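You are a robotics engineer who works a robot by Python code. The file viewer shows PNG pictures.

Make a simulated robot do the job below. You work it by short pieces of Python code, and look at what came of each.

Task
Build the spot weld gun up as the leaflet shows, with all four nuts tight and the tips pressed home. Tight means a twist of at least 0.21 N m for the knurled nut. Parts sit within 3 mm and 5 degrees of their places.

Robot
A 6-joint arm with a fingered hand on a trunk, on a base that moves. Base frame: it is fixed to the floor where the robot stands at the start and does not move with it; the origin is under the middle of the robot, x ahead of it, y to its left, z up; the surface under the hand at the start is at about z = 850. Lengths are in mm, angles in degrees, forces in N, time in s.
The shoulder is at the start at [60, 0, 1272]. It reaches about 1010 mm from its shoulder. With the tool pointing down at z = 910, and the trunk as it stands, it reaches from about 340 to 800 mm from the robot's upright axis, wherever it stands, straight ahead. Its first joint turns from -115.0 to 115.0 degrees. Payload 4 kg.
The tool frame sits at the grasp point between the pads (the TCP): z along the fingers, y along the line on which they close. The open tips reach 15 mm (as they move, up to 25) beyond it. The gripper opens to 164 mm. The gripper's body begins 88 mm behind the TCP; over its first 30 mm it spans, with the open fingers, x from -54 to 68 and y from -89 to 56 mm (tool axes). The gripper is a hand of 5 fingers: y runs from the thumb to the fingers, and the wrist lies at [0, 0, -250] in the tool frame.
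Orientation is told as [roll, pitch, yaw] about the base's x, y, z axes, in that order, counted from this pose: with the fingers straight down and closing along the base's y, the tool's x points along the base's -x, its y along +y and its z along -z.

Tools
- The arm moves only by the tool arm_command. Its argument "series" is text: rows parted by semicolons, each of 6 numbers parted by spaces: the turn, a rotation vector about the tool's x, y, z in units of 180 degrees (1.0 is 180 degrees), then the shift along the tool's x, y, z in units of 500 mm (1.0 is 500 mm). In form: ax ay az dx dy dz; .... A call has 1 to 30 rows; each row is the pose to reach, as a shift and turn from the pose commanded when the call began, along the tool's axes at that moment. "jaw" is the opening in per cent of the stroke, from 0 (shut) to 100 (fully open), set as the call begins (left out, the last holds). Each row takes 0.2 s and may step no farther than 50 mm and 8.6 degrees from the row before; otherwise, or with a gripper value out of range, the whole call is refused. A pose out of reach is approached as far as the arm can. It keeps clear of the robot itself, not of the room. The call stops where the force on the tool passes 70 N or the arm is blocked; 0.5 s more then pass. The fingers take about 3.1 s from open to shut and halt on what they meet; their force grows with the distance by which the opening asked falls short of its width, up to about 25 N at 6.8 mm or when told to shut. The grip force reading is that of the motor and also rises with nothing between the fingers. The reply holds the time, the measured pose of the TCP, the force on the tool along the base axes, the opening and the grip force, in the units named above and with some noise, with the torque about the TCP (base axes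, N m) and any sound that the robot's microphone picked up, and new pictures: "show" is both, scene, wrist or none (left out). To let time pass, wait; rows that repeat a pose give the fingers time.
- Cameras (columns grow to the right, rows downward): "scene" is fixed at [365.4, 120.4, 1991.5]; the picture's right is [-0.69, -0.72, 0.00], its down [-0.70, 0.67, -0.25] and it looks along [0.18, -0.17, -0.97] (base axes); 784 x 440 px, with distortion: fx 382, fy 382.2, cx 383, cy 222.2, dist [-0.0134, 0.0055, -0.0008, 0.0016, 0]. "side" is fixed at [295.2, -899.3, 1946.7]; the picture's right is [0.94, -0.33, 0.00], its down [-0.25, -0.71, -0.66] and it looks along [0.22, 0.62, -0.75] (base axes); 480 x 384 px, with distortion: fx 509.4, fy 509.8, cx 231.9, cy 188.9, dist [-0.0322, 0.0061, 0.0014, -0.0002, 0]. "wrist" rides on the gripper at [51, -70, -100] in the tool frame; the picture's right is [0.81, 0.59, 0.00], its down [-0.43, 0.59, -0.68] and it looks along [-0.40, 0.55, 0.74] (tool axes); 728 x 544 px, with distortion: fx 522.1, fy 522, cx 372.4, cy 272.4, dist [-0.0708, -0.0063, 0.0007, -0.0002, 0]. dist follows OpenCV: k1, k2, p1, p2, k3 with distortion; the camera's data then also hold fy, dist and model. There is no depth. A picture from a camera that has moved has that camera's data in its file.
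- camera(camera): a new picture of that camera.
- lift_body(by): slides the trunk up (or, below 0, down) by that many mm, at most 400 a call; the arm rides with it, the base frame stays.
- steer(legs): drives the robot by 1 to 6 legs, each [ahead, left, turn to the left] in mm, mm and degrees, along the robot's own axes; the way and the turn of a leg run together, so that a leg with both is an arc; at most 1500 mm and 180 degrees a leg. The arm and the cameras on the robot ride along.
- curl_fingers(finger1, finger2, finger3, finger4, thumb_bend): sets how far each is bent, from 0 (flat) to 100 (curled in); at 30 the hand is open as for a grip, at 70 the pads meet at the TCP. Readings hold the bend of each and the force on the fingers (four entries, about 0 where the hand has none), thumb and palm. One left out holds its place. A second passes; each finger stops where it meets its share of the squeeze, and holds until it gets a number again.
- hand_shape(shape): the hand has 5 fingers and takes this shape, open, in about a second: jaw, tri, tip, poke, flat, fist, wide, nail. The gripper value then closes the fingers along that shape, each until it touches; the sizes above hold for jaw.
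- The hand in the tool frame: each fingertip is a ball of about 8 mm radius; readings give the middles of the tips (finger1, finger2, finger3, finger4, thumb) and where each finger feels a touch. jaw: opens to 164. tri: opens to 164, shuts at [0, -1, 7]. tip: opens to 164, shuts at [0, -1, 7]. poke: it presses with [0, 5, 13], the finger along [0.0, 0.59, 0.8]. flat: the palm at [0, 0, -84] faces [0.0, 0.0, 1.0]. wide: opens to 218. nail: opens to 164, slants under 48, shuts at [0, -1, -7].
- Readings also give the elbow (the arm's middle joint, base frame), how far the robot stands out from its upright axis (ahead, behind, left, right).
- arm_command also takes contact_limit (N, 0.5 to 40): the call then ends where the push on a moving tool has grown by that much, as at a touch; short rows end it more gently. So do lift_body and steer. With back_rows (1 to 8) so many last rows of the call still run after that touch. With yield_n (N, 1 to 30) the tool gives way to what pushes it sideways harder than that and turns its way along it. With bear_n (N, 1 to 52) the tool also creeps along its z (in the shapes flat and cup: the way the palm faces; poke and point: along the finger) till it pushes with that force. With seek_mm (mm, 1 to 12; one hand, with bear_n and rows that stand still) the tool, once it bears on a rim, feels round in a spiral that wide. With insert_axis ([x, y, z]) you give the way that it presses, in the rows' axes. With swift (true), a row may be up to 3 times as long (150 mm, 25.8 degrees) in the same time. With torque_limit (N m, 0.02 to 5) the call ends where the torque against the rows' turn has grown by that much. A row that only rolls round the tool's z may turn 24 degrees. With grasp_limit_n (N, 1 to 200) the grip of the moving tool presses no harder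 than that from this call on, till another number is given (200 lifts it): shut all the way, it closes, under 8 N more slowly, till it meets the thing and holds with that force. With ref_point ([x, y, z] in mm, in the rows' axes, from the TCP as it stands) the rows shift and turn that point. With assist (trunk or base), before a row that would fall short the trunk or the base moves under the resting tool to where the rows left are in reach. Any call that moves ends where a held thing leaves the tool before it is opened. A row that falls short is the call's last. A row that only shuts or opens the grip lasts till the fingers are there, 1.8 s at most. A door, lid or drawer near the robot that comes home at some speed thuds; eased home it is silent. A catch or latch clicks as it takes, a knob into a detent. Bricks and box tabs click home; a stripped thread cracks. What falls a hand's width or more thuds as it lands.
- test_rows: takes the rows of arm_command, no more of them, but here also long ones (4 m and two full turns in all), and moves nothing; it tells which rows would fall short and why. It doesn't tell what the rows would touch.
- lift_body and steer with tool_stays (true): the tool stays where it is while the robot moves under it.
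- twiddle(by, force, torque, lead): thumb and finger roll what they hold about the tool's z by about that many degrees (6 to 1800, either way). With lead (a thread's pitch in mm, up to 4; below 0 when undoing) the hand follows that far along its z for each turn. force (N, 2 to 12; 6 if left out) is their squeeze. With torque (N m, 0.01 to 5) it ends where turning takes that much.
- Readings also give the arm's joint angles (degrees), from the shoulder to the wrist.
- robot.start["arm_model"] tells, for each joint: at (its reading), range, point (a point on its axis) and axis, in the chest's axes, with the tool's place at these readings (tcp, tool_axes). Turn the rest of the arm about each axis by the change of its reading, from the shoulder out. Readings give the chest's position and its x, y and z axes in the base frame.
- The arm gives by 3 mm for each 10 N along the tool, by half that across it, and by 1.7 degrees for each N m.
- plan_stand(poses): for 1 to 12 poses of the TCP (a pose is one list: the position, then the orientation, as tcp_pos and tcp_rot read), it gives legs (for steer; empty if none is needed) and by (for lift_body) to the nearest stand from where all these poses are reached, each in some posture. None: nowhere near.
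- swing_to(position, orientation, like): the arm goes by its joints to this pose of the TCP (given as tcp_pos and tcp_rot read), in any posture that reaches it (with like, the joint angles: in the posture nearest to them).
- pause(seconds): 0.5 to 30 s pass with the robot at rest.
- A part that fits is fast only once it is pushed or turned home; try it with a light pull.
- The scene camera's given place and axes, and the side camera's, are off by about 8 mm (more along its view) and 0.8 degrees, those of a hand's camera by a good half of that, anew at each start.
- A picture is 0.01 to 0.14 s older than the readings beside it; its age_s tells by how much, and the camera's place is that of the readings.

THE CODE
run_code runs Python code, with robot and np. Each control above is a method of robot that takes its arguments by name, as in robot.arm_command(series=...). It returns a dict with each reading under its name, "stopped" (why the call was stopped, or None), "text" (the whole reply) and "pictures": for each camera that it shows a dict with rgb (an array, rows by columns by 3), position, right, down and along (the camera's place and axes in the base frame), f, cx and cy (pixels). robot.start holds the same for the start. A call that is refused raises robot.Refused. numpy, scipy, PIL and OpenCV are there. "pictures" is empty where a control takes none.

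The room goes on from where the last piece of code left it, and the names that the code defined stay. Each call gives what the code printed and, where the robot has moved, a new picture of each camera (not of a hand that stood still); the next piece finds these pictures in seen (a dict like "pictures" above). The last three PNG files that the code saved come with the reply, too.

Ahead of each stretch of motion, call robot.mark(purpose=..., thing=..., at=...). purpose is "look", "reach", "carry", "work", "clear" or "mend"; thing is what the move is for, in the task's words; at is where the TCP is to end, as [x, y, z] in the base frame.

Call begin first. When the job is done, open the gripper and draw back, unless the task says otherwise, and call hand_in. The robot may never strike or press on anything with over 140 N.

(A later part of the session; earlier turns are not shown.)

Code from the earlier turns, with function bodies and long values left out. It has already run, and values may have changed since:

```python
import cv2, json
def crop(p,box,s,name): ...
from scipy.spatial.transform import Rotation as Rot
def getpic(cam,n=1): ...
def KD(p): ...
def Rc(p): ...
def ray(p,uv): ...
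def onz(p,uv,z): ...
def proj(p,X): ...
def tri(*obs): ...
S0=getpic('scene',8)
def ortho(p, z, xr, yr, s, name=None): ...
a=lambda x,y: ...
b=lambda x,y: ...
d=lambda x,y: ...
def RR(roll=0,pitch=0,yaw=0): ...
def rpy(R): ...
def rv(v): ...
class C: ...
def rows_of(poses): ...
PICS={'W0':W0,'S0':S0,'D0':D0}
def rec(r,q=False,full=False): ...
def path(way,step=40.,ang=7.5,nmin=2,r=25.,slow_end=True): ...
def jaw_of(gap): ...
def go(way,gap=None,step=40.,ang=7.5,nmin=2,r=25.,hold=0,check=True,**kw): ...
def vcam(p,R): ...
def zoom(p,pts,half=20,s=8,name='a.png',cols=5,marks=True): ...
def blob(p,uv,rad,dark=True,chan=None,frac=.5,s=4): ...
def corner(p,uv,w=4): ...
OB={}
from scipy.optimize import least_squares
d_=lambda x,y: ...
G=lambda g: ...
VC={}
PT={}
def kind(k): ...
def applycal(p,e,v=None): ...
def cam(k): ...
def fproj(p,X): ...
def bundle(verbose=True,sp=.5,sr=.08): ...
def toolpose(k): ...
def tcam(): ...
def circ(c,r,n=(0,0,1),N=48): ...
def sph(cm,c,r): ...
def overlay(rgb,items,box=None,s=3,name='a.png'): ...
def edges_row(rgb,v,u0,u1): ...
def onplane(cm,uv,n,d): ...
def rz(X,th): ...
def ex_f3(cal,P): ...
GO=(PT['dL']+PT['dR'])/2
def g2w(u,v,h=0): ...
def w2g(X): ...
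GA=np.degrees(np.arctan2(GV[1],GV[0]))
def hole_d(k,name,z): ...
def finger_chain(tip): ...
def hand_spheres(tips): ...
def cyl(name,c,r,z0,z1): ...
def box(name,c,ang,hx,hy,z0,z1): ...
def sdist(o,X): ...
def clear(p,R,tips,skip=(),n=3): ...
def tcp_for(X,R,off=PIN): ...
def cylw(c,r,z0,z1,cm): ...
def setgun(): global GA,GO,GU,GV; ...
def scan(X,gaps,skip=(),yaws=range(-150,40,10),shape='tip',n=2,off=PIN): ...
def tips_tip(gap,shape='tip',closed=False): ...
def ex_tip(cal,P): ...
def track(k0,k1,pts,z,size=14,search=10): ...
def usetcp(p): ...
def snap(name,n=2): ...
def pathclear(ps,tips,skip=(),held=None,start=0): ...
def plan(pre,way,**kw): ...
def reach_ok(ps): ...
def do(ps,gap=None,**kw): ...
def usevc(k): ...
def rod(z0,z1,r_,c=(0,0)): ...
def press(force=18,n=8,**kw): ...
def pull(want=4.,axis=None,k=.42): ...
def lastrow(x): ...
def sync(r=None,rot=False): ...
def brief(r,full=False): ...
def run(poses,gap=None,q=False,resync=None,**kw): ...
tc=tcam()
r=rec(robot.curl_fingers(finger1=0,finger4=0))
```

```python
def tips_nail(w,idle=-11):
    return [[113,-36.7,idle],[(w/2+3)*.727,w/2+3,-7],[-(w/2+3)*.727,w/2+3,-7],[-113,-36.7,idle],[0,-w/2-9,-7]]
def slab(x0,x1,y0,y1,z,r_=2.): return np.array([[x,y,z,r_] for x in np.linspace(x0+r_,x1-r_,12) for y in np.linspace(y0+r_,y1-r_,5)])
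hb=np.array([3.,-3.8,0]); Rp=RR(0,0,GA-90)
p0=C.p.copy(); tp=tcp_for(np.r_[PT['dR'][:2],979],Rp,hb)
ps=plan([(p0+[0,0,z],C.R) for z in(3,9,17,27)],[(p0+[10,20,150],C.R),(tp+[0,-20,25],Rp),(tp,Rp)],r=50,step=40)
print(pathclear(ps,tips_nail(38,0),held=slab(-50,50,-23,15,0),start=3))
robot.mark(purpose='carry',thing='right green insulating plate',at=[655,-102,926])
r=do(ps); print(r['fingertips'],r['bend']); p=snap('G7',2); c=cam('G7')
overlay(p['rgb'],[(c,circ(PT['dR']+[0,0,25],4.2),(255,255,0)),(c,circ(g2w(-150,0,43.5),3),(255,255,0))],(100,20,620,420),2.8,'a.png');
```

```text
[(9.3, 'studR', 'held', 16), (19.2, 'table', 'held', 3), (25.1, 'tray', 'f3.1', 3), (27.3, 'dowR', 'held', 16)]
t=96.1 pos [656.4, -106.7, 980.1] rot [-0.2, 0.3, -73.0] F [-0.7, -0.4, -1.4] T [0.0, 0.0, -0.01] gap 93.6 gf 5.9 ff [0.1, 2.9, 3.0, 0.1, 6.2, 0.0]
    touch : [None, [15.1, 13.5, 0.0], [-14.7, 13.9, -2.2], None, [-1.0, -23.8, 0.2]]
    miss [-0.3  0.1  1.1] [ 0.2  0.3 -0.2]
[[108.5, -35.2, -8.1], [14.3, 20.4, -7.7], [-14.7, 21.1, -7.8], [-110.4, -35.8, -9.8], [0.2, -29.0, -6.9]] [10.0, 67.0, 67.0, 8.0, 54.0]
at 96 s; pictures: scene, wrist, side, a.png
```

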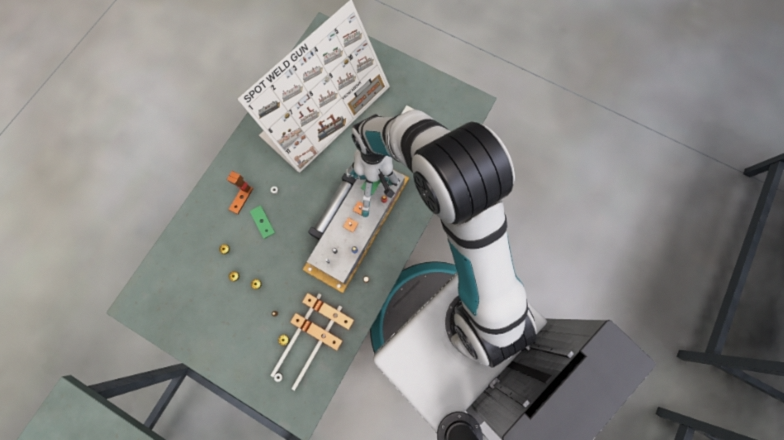

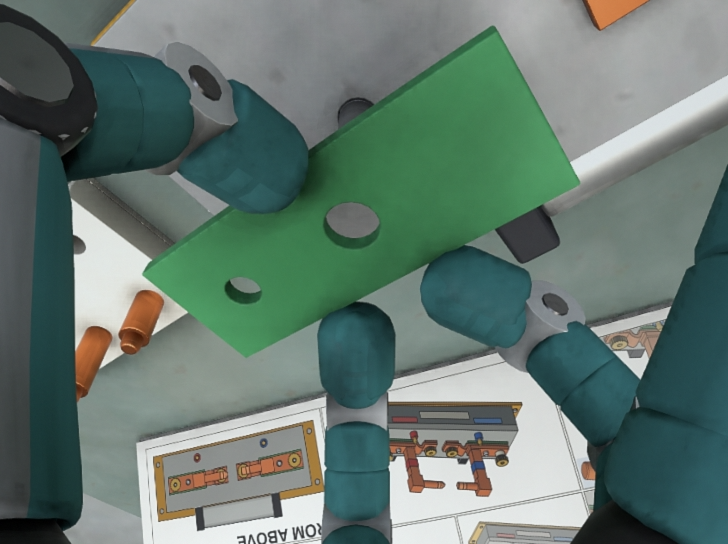

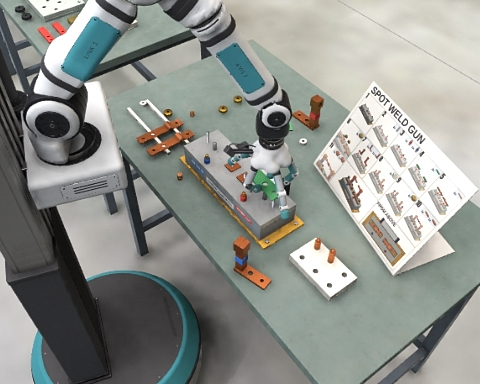

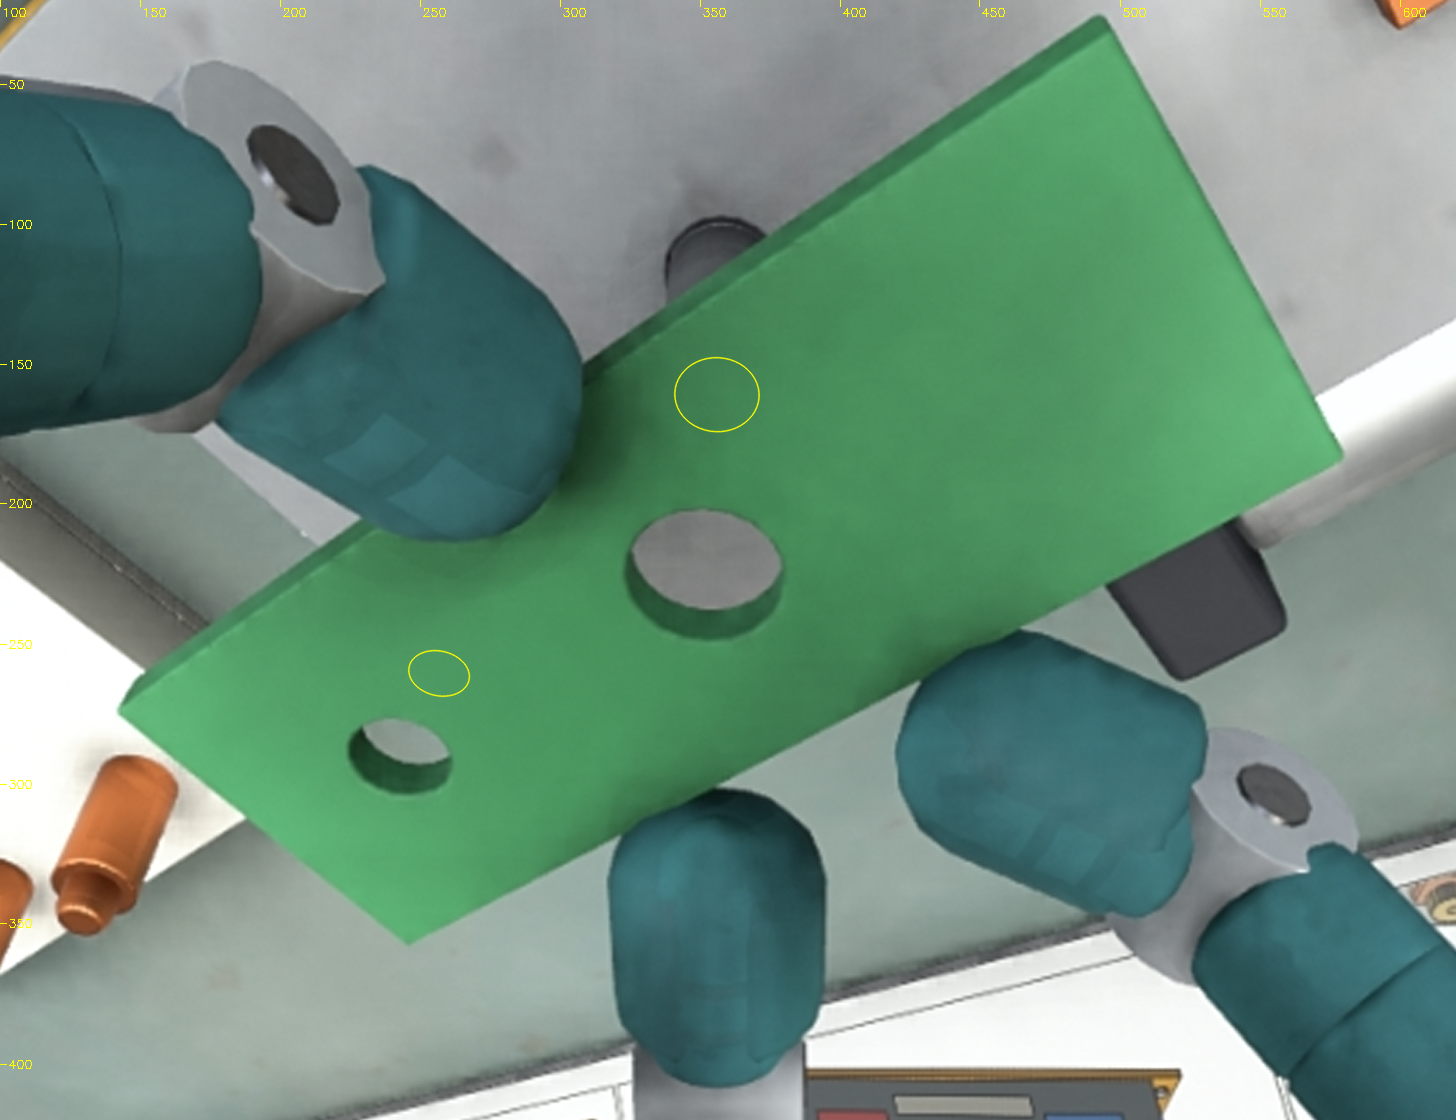

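```python
def pnp(cm,model,uvs,R_=np.eye(3),t=np.zeros(3),prior=None):
    model=np.array(model,float); uvs=np.array(uvs,float)
    def f(x):
        res=(fproj(cm,model@(rv(x[:3])@R_).T+t+x[3:])-uvs).ravel()/.5
        return res if prior is None else np.r_[res,x/np.array(prior,float)]
    s=least_squares(f,np.zeros(6)); sd=np.sqrt(np.diag(np.linalg.inv(s.jac.T@s.jac)))
    print('pnp rot',s.x[:3].round(2),'t',(t+s.x[3:]).round(2),'res',(s.fun[:2*len(uvs)]*.5).round(1),'sd',sd.round(2))
    return rv(s.x[:3])@R_,t+s.x[3:]
def rim(p,cm,X,r_,n=(0,0,1),w=4.,iters=3,keep=None,sign=0):
    """fit a circle's image to edges near its predicted place; returns the image shift-corrected centre"""
    g=cv2.GaussianBlur(p['rgb'].astype('f4'),(0,0),.6); uv0=fproj(cm,circ(X,r_,n,72)[:-1]); c0=fproj(cm,X)[0]; sh=np.zeros(2); sc=0.
    tang=np.roll(uv0,-1,0)-np.roll(uv0,1,0); nrm=np.stack([tang[:,1],-tang[:,0]],1); nrm/=np.linalg.norm(nrm,axis=1)[:,None]; nrm*=np.sign(((uv0-c0)*nrm).sum(1))[:,None]
    m=np.ones(len(uv0),bool) if keep is None else keep(nrm)
    for it in range(iters):
        s=np.arange(-w,w+.01,.25); P=(uv0+sh+nrm*sc)[:,None]+nrm[:,None]*s[None,:,None]
        v=cv2.remap(g,P[...,0].astype('f4'),P[...,1].astype('f4'),cv2.INTER_LINEAR); d=v[:,2:]-v[:,:-2]
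        gr=np.linalg.norm(d,axis=2) if sign==0 else sign*d.sum(2)
        off=s[1:-1][gr.argmax(1)]; wt=np.clip(gr.max(1),0,np.median(gr.max(1)))*m
        A_=np.c_[nrm,np.ones(len(nrm))]; x=np.zeros(3)
        for j in range(8):
            ww=np.sqrt(wt/(1+((off-A_@x)/(.5 if j>1 else 2))**2)); x=np.linalg.lstsq(np.r_[A_*ww[:,None],[[0,0,.5*np.sqrt(wt.max())]]],np.r_[off*ww,0],rcond=None)[0]
        sh+=x[:2]; sc+=x[2]; w=max(w*.6,2)
    return c0+sh,sc
p=PICS['G7']
uv={'a':corner(p,(142,273)),'b':corner(p,(246,357)),'c':corner(p,(580,183)),'h1':rim(p,tc,[2.6,-4.4,-2.2],6.5)[0],'h2':rim(p,tc,[-32.4,-4.4,-2.2],4.7)[0]}
zoom(p,uv,34,4,'a.png')
GM={'a':(-53,-19,0),'b':(-53,19,0),'c':(47,19,0),'h1':(0,0,0),'h2':(-35,0,0)}
Rh,th=pnp(tc,[GM[k] for k in uv],list(uv.values()),t=np.array([3,-4,-2.2]),prior=[2,2,5,5,5,1])
c=cam('G7'); u_,sc=rim(p,c,PT['dR'],6.3,keep=lambda n:n[:,1]<-.2-.0*n[:,0]); print(u_-fproj(c,PT['dR'])[0],sc)
overlay(p['rgb'],[(c,circ(PT['dR'],6.3),(255,255,0)),(tc,np.array([GM[k] for k in'abc']+[(47,-19,0),GM['a']])@Rh.T+th,(255,0,255)),(tc,circ(th,6.5),(255,0,255)),(tc,circ(th+Rh@[-35,0,0],4.7),(255,0,255))],(130,10,600,370),3,'b.png');
```

```text
pnp rot [-3.61  0.11 -0.18] t [ 3.83 -5.81 -1.64] res [-0.7  0.8  0.8  0.2 -0.   1.  -0.3 -1.6  0.4 -0.4] sd [0.39 0.23 0.17 0.09 0.14 0.18]
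[ 0.69 -4.42] 0.4842338944682604
at 96 s; pictures: a.png, b.png
```

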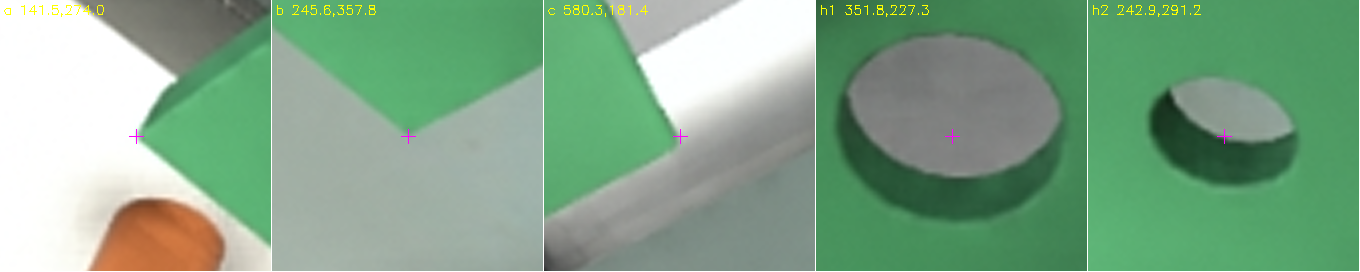

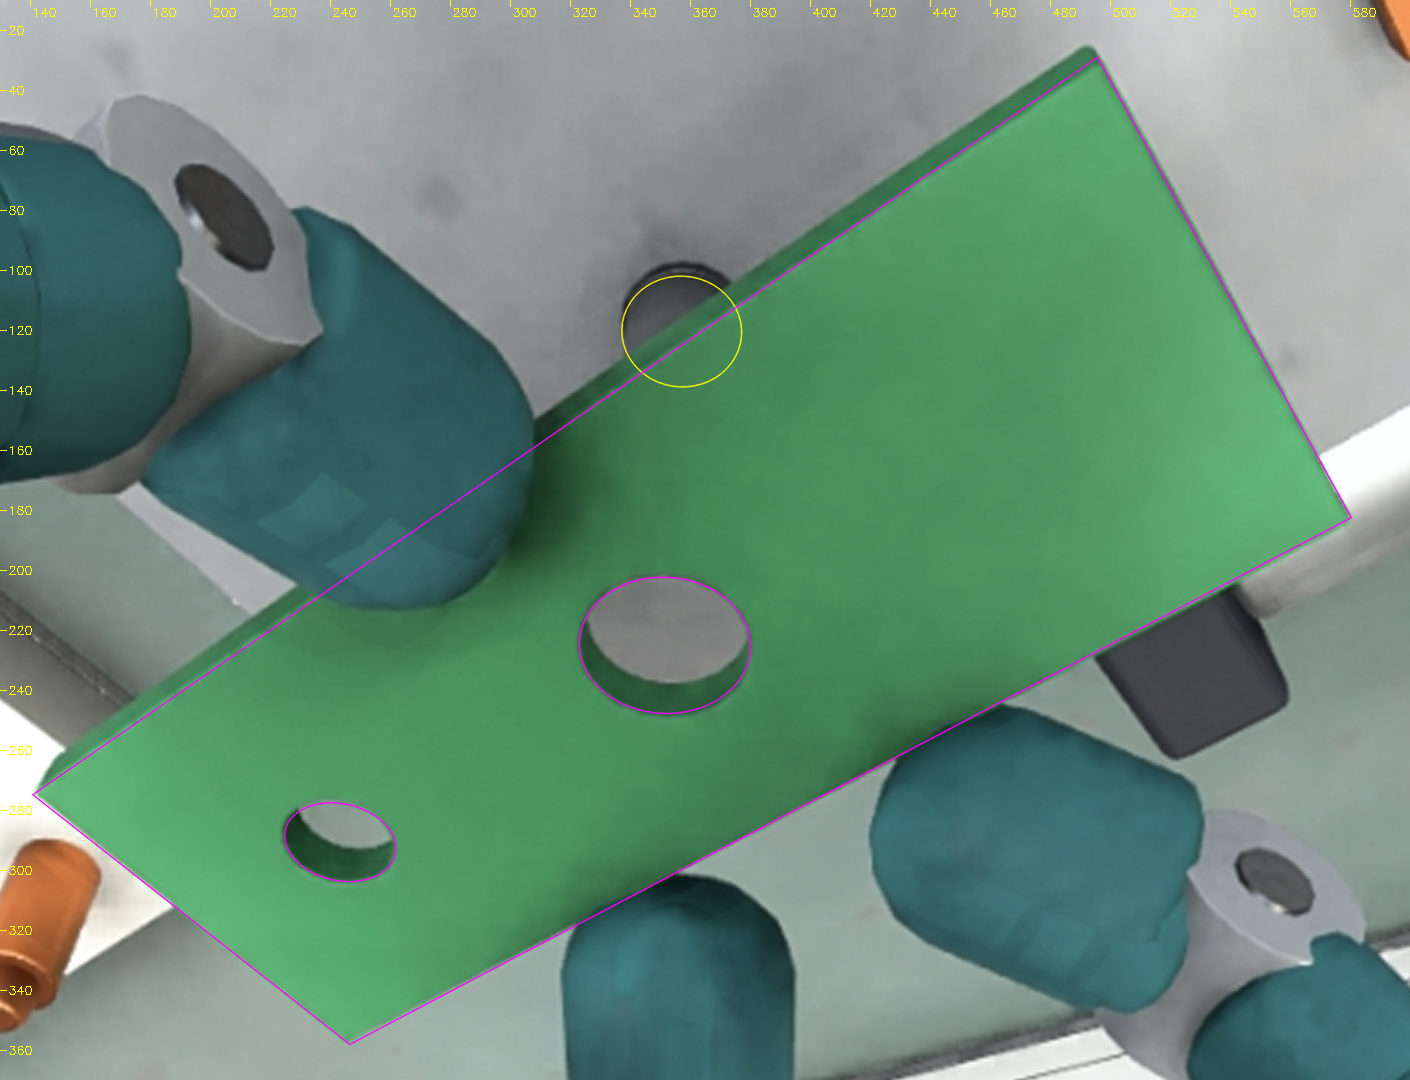

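```python
def edgefit(p,cm,curves,R_,t,prior=(3,3,5,5,5,2),w=5.,iters=4,mask=None,ref=None):
    """curves: list of Nx3 model polylines (dense). Fits the pose to image edges."""
    g=cv2.GaussianBlur(p['rgb'].astype('f4'),(0,0),.6); x=np.zeros(6); pts=np.concatenate([c_[:-1] for c_ in curves]); nxt=np.concatenate([c_[1:] for c_ in curves])
    P=lambda x,Q:fproj(cm,Q@(rv(x[:3])@R_).T+t+x[3:])
    rgb=p['rgb'].astype(int); teal=((rgb[...,2]-rgb[...,0]>22)&(abs(rgb[...,1]-rgb[...,2])<16)).astype('u1'); teal=cv2.dilate(cv2.morphologyEx(teal,cv2.MORPH_OPEN,np.ones((5,5))),np.ones((7,7)))
    for it in range(iters):
        uv=P(x,pts); tg=P(x,nxt)-uv; nr=np.stack([tg[:,1],-tg[:,0]],1); nr/=np.linalg.norm(nr,axis=1)[:,None]
        s=np.arange(-w,w+.01,.25); Q=uv[:,None]+nr[:,None]*s[None,:,None]
        v=cv2.remap(g,Q[...,0].astype('f4'),Q[...,1].astype('f4'),cv2.INTER_LINEAR); gr=np.linalg.norm(v[:,2:]-v[:,:-2],axis=2)
        tgt=uv+nr*s[1:-1][gr.argmax(1)][:,None]; ok=(gr.max(1)>3)&(uv[:,0]>3)&(uv[:,0]<724)&(uv[:,1]>3)&(uv[:,1]<540)
        ii=np.clip(np.round(uv).astype(int),0,[727,543]); ok&=teal[ii[:,1],ii[:,0]]==0
        if mask is not None: ok&=mask(uv)
        f=lambda x:np.r_[((P(x,pts[ok])-tgt[ok])*nr[ok]).sum(1)/1.,x/np.array(prior,float)]
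        sol=least_squares(f,x,loss='cauchy',f_scale=.6); x=sol.x; w=max(2.,w*.6)
    sd=np.sqrt(np.diag(np.linalg.inv(sol.jac.T@sol.jac)))
    print('edgefit n',ok.sum(),'rot',x[:3].round(2),'t',(t+x[3:]).round(2),'med',np.median(abs(sol.fun[:-6])).round(2),'sd',sd.round(2))
    return rv(x[:3])@R_,t+x[3:]
def seg(a,b,d=2.): a=np.array(a,float); b=np.array(b,float); return np.linspace(a,b,max(3,int(np.linalg.norm(b-a)/d)))
def green_curves(sg=1):
    x0,x1=(-53,47) if sg>0 else (-47,53)
    return [seg((x0,-19,0),(x0,19,0)),seg((x0,19,0),(x1,19,0)),seg((x1,19,0),(x1,-19,0)),seg((x1,-19,4),(x0,-19,4)),circ((0,0,0),6.5),circ((-35*sg,0,0),4.7)]
def show(p,cm,curves,R_,t,box=None,s=3,name='a.png',more=()):
    overlay(p['rgb'],[(cm,c_@R_.T+t,(255,0,255)) for c_ in curves]+list(more),box,s,name)
Rh,th=edgefit(p,tc,green_curves(),Rh,th); print(np.degrees(Rot.from_matrix(Rh).as_rotvec()))
# the same fit while the plate still lay on the table, as a check of the method
edgefit(PICS['G5'],tc,green_curves(),np.eye(3),np.array([3.6,-3.5,0.]),w=7);
OB['G7']={'dR':u_,'lBR':corner(p,(136,441)),'shL':np.array([129.5,347.5])}
zoom(p,OB['G7'],25,6,'a.png')
bundle(False,sp=.5,sr=.07); tc=tcam(); setgun(); print(VC['G7'],PT['dR'])
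```

```text
edgefit n 205 rot [0.12 0.34 0.15] t [ 3.89 -5.96 -1.95] med 0.25 sd [0.3  0.16 0.1  0.05 0.07 0.14]
[-3.49  0.45 -0.02]
edgefit n 220 rot [-0.26 -0.1  -0.22] t [ 4.3  -3.79 -1.11] med 0.24 sd [0.24 0.16 0.1  0.05 0.07 0.13]
cal {'w': array([0.26, 0.01, 0.23, 4.27, 3.28, 7.61]), 'S': array([-0.86, -0.34, -0.17, -4.04,  9.04, -4.5 ]), 'D': array([-0.2 , -0.3 , -0.18, -1.49, -2.37, -5.94])} sd [0.08 0.1  0.06 0.33 0.36 0.52]
[-0.01  0.02  0.01  0.13 -0.32  2.79] [ 652.36 -105.43  923.29]
at 96 s; pictures: a.png
```

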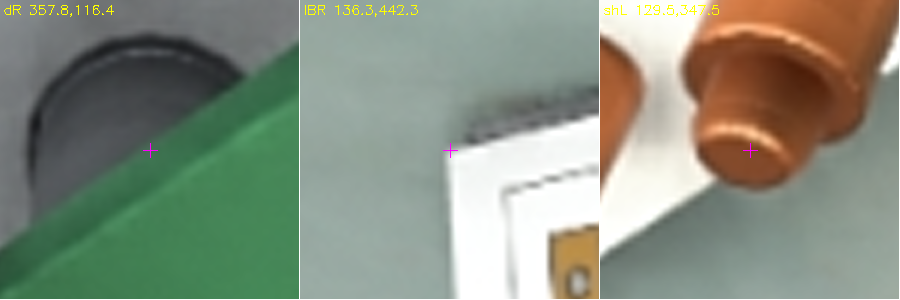

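```python
OB['G7'].pop('shL'); OB['G7']['shS']=np.array([128.8,348.8]); VC.pop('G7')
bundle(False,sp=.5,sr=.07); tc=tcam(); setgun(); print(VC['G7'],PT['dR'],GO,GA)
Rh,th=edgefit(p,tc,green_curves(),Rh,th)
def place_pose(Rh,th,Rw,Xw):
    """tool pose that brings the held model frame (Rh,th in the tool) to (Rw,Xw)"""
    R=Rw@Rh.T; return np.array(Xw,float)-R@th,R
Rw=RR(0,0,GA-90)
def at(h): return place_pose(Rh,th,Rw,g2w(-115,0,h))
print(at(51),rpy(at(51)[1]))
r=go([at(52.5)],step=4,ang=2,nmin=3); p=snap('G8',2); c=cam('G8')
show(p,tc,green_curves(),Rh,th,(130,60,450,330),4,'a.png',[(c,circ(g2w(-150,0,43.5),3),(255,255,0)),(c,circ(PT['dR'],6.3),(255,255,0))])
Rt=RR(*r['tcp_rot']); print('small hole',w2g(r['tcp_pos']+Rt@(th+Rh@[-35,0,4])),'big',w2g(r['tcp_pos']+Rt@(th+Rh@[0,0,4])))
```

```text
cal {'w': array([0.15, 0.24, 0.31, 3.78, 2.96, 7.52]), 'S': array([-0.99, -0.38, -0.24, -2.68,  6.69, -7.43]), 'D': array([-0.09, -0.31, -0.29, -1.67,  0.16, -4.85])} sd [0.07 0.09 0.05 0.31 0.35 0.5 ]
[ 0.   -0.01  0.03  0.9  -0.33  0.25] [ 652.03 -104.81  923.57] [617.88   5.35 923.59] 17.223585944756696
edgefit n 205 rot [-0.02  0.03 -0.01] t [ 3.85 -5.87 -1.88] med 0.22 sd [0.29 0.15 0.09 0.05 0.07 0.13]
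(array([ 658.56, -106.49,  972.39]), array([[-0.3 ,  0.95, -0.06],
       [ 0.96,  0.29, -0.03],
       [-0.01, -0.06, -1.  ]])) [ -3.51  -0.48 -72.79]
t=97.0 pos [659.8, -107.5, 974.1] rot [-3.6, -0.4, -72.9] F [0.5, -0.7, 0.1] T [-0.03, 0.01, 0.01] gap 93.6 gf 6.2 ff [0.0, 2.9, 3.0, 0.0, 6.1, 0.1]
    touch : [None, [15.4, 14.0, 0.2], [-14.8, 14.4, -0.9], None, [0.1, -24.3, 0.3]]
    miss [ 1.2 -1.   0.2] [ 0.1  0.1 -0.1]
small hole [-151.32    0.82   48.67] big [-116.32    0.89   48.73]
at 97 s; pictures: scene, wrist, side, a.png
```

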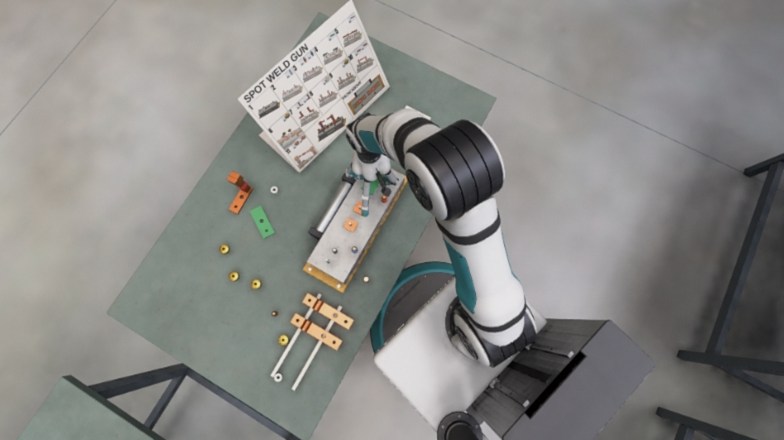

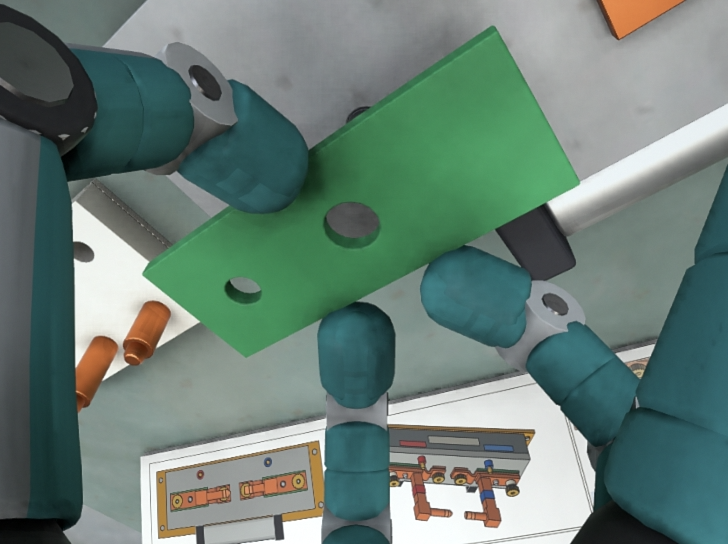

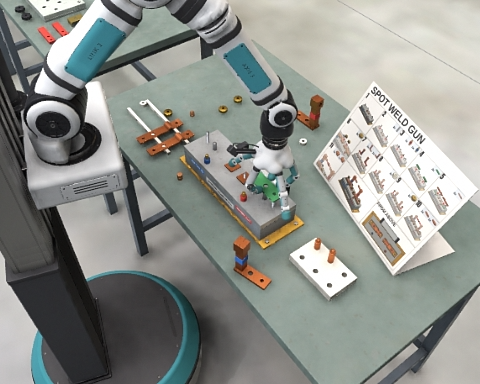

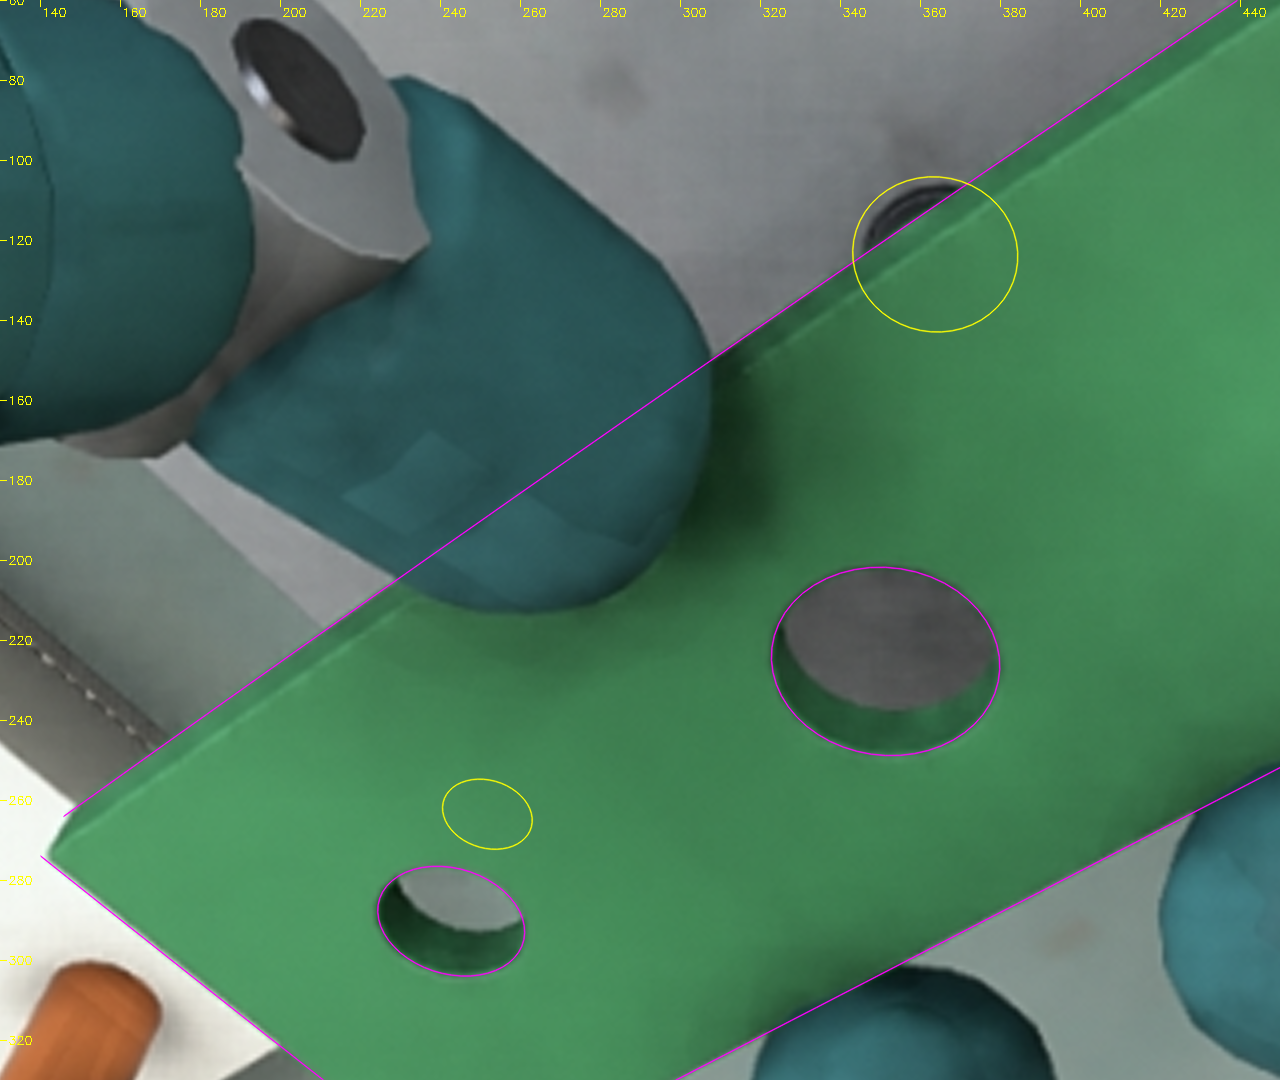

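```python
C.p=C.p+g2w(-.4,-.3)-GO
print(clear(*at(4),C.last['fingertips'],n=5))
ps=[at(h) for h in (51,49,47,45,42,38,34,31,29,27,24,20,16,12,9,7,5,3)]
r=do(ps,contact_limit=2.2); p=snap('G9',1)
Rt=RR(*r['tcp_rot']); print('small hole',w2g(r['tcp_pos']+Rt@(th+Rh@[-35,0,4])),'big',w2g(r['tcp_pos']+Rt@(th+Rh@[0,0,4])))
edgefit(p,tc,green_curves(),Rh,th);
```

```text
[(-0.5, 'gun', 'f2.2'), (5.7, 'cylinder', 'f2.1'), (5.9, 'padR', 'f1.2'), (8.6, 'dowR', 'f5.2'), (12.3, 'cstudR', 'f1.1')]
t=100.8 pos [658.6, -105.9, 932.4] rot [-3.6, -0.4, -72.9] F [0.6, -2.1, -0.3] T [0.0, 0.0, 0.01] gap 93.5 gf 6.3 ff [0.0, 2.9, 3.0, 0.1, 6.3, 0.0]
   STOPPED: stopped in row 16: the force on the tool changed by as much as was asked; the commanded pose now lies on the row's line, as far along as the tool got
    touch : [None, [14.9, 13.1, -1.3], [-15.2, 13.3, -0.8], None, [-1.7, -24.9, 1.0]]
    miss [0.  0.6 8. ] [ 0.1  0.1 -0.1]
small hole [-149.44    0.15    6.97] big [-114.44    0.22    7.03]
edgefit n 189 rot [-0.95  0.01  0.18] t [ 3.81 -6.44 -1.83] med 0.25 sd [0.3  0.16 0.1  0.06 0.08 0.15]
at 101 s; pictures: scene, wrist, side
```

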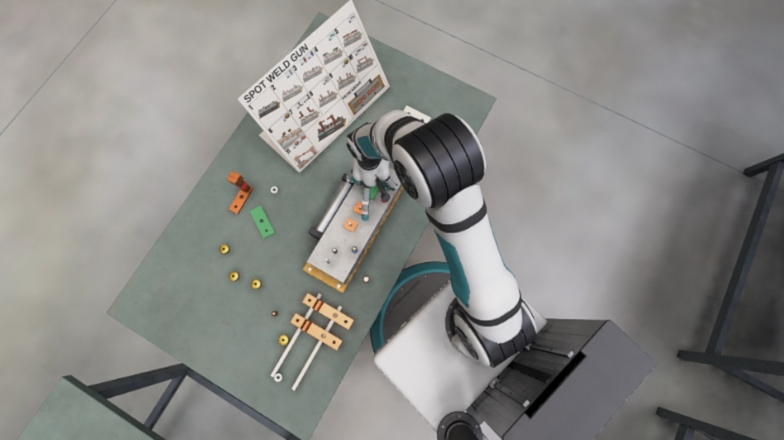

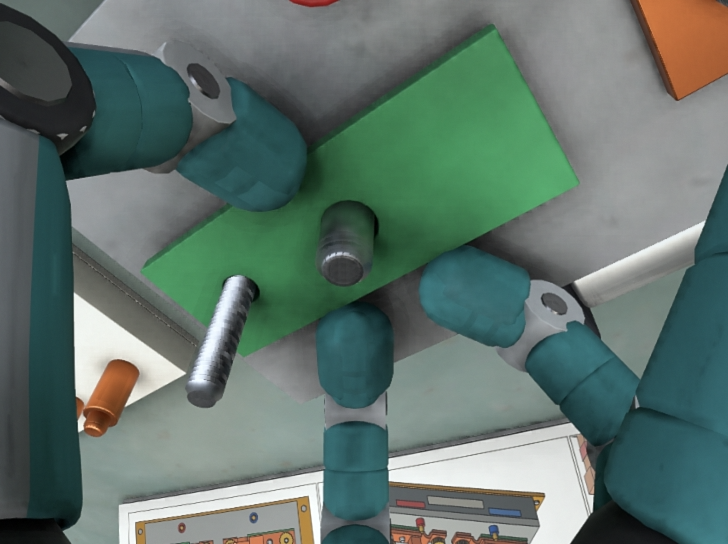

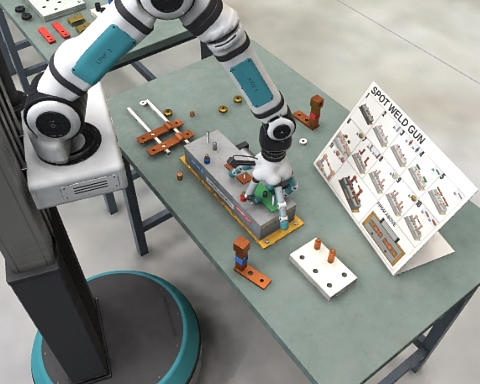

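```python
p0=C.p.copy()
r=do([(p0+[.1,-.4,-z],C.R) for z in(1.5,3.5,5.5,7,8.5,10)],contact_limit=3.5); p=snap('G10',1)
Rt=RR(*r['tcp_rot']); Rh,th=edgefit(p,tc,green_curves(),Rh,th); print('small hole',w2g(r['tcp_pos']+Rt@(th+Rh@[-35,0,4])),'big',w2g(r['tcp_pos']+Rt@(th+Rh@[0,0,4])),r['bend'])
```

```text
t=102.3 pos [659.6, -107.2, 925.8] rot [-3.8, -0.4, -73.1] F [-1.4, -0.2, 1.0] T [-0.05, 0.01, -0.04] gap 93.5 gf 7.2 ff [0.1, 3.2, 3.2, 0.0, 8.2, 0.0]
   STOPPED: stopped in row 5: the force on the tool changed by as much as was asked; the commanded pose now lies on the row's line, as far along as the tool got
    touch : [None, [14.8, 13.6, -0.9], [-15.3, 12.7, -0.5], None, [0.2, -25.3, 0.4]]
    miss [ 0.9 -0.3  3.5] [-0.   0.3 -0.3]
edgefit n 185 rot [-0.55 -0.09  0.2 ] t [ 3.85 -6.3  -1.87] med 0.23 sd [0.32 0.18 0.11 0.05 0.07 0.15]
small hole [-150.95    0.1     0.48] big [-115.95    0.4     0.47] [10.0, 68.0, 68.0, 8.0, 54.0]
at 102 s; pictures: scene, wrist, side
```

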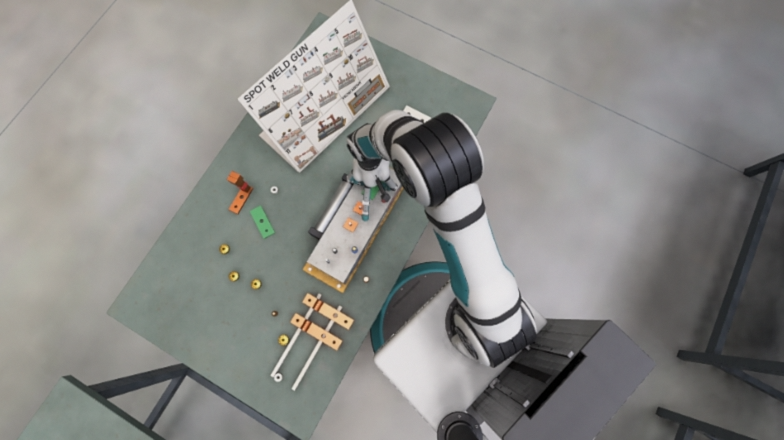

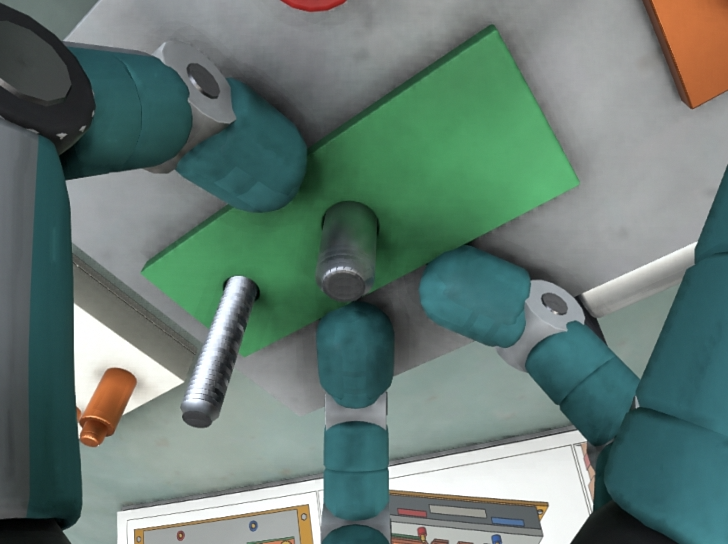

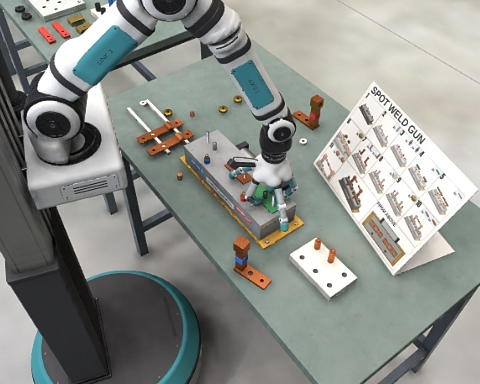

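```python
robot.mark(purpose='clear',thing='right green insulating plate',at=[659,-107,990])
p0=C.p.copy()
r=do([(p0+[0,0,z],C.R) for z in(.5,1.5,4,10,22,40,55)],gap=54); print(r['shape'],r['fingertips'],r['bend']); p=snap('G11',1)
```

```text
t=105.2 pos [657.8, -105.4, 982.9] rot [-3.5, -0.4, -73.0] F [-0.9, -0.6, 0.4] T [-0.04, 0.01, -0.03] gap 54.3 gf 0.1 ff [0.0, 0.0, 0.0, 0.1, 0.0, 0.0]
    miss [-0.9  1.5  2.1] [ 0.1  0.  -0.2]
nail [[113.0, -36.1, -10.9], [21.5, 27.9, -3.8], [-21.7, 28.0, -4.1], [-113.4, -37.4, -11.2], [0.7, -35.5, -2.4]] [0.0, 60.0, 60.0, 0.0, 50.0]
at 105 s; pictures: scene, wrist, side
```

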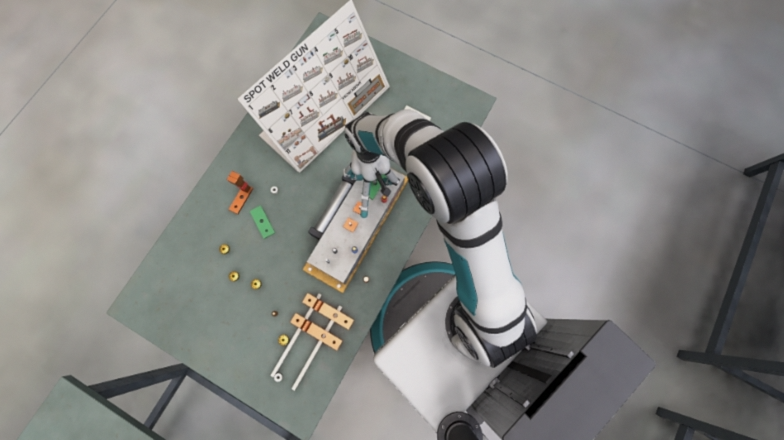

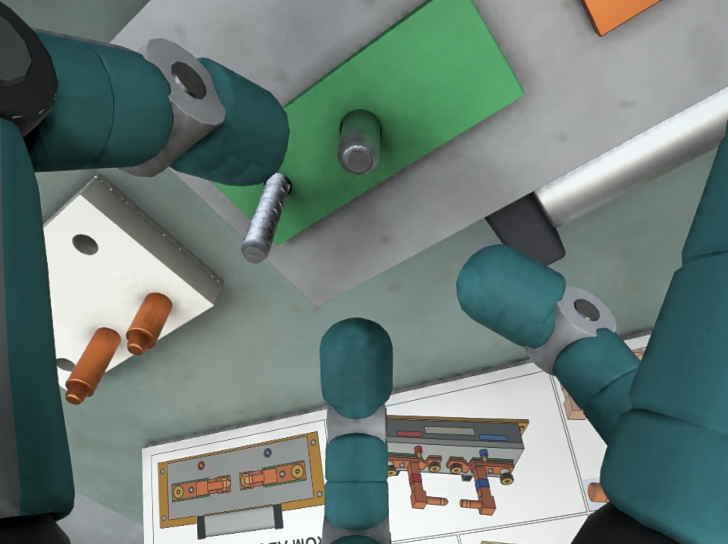

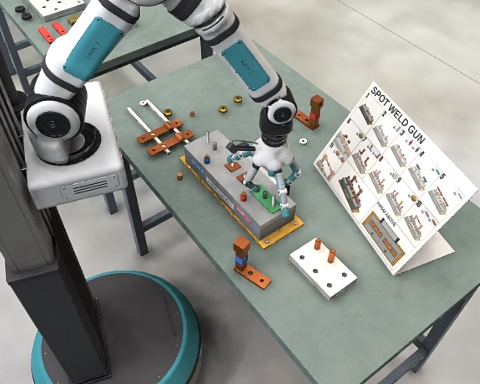

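```python
box('greenR',g2w(-118,0),GA,19,50,GO[2],GO[2]+4)
overlay(PICS['W1b']['rgb'],[],(150,320,420,544),5,'a.png'); overlay(PICS['W0']['rgb'],[],(460,130,660,430),4.5,'b.png'); overlay(S0['rgb'],[],(210,160,380,400),5,'c.png');
```

```text
at 105 s; pictures: a.png, b.png, c.png
```

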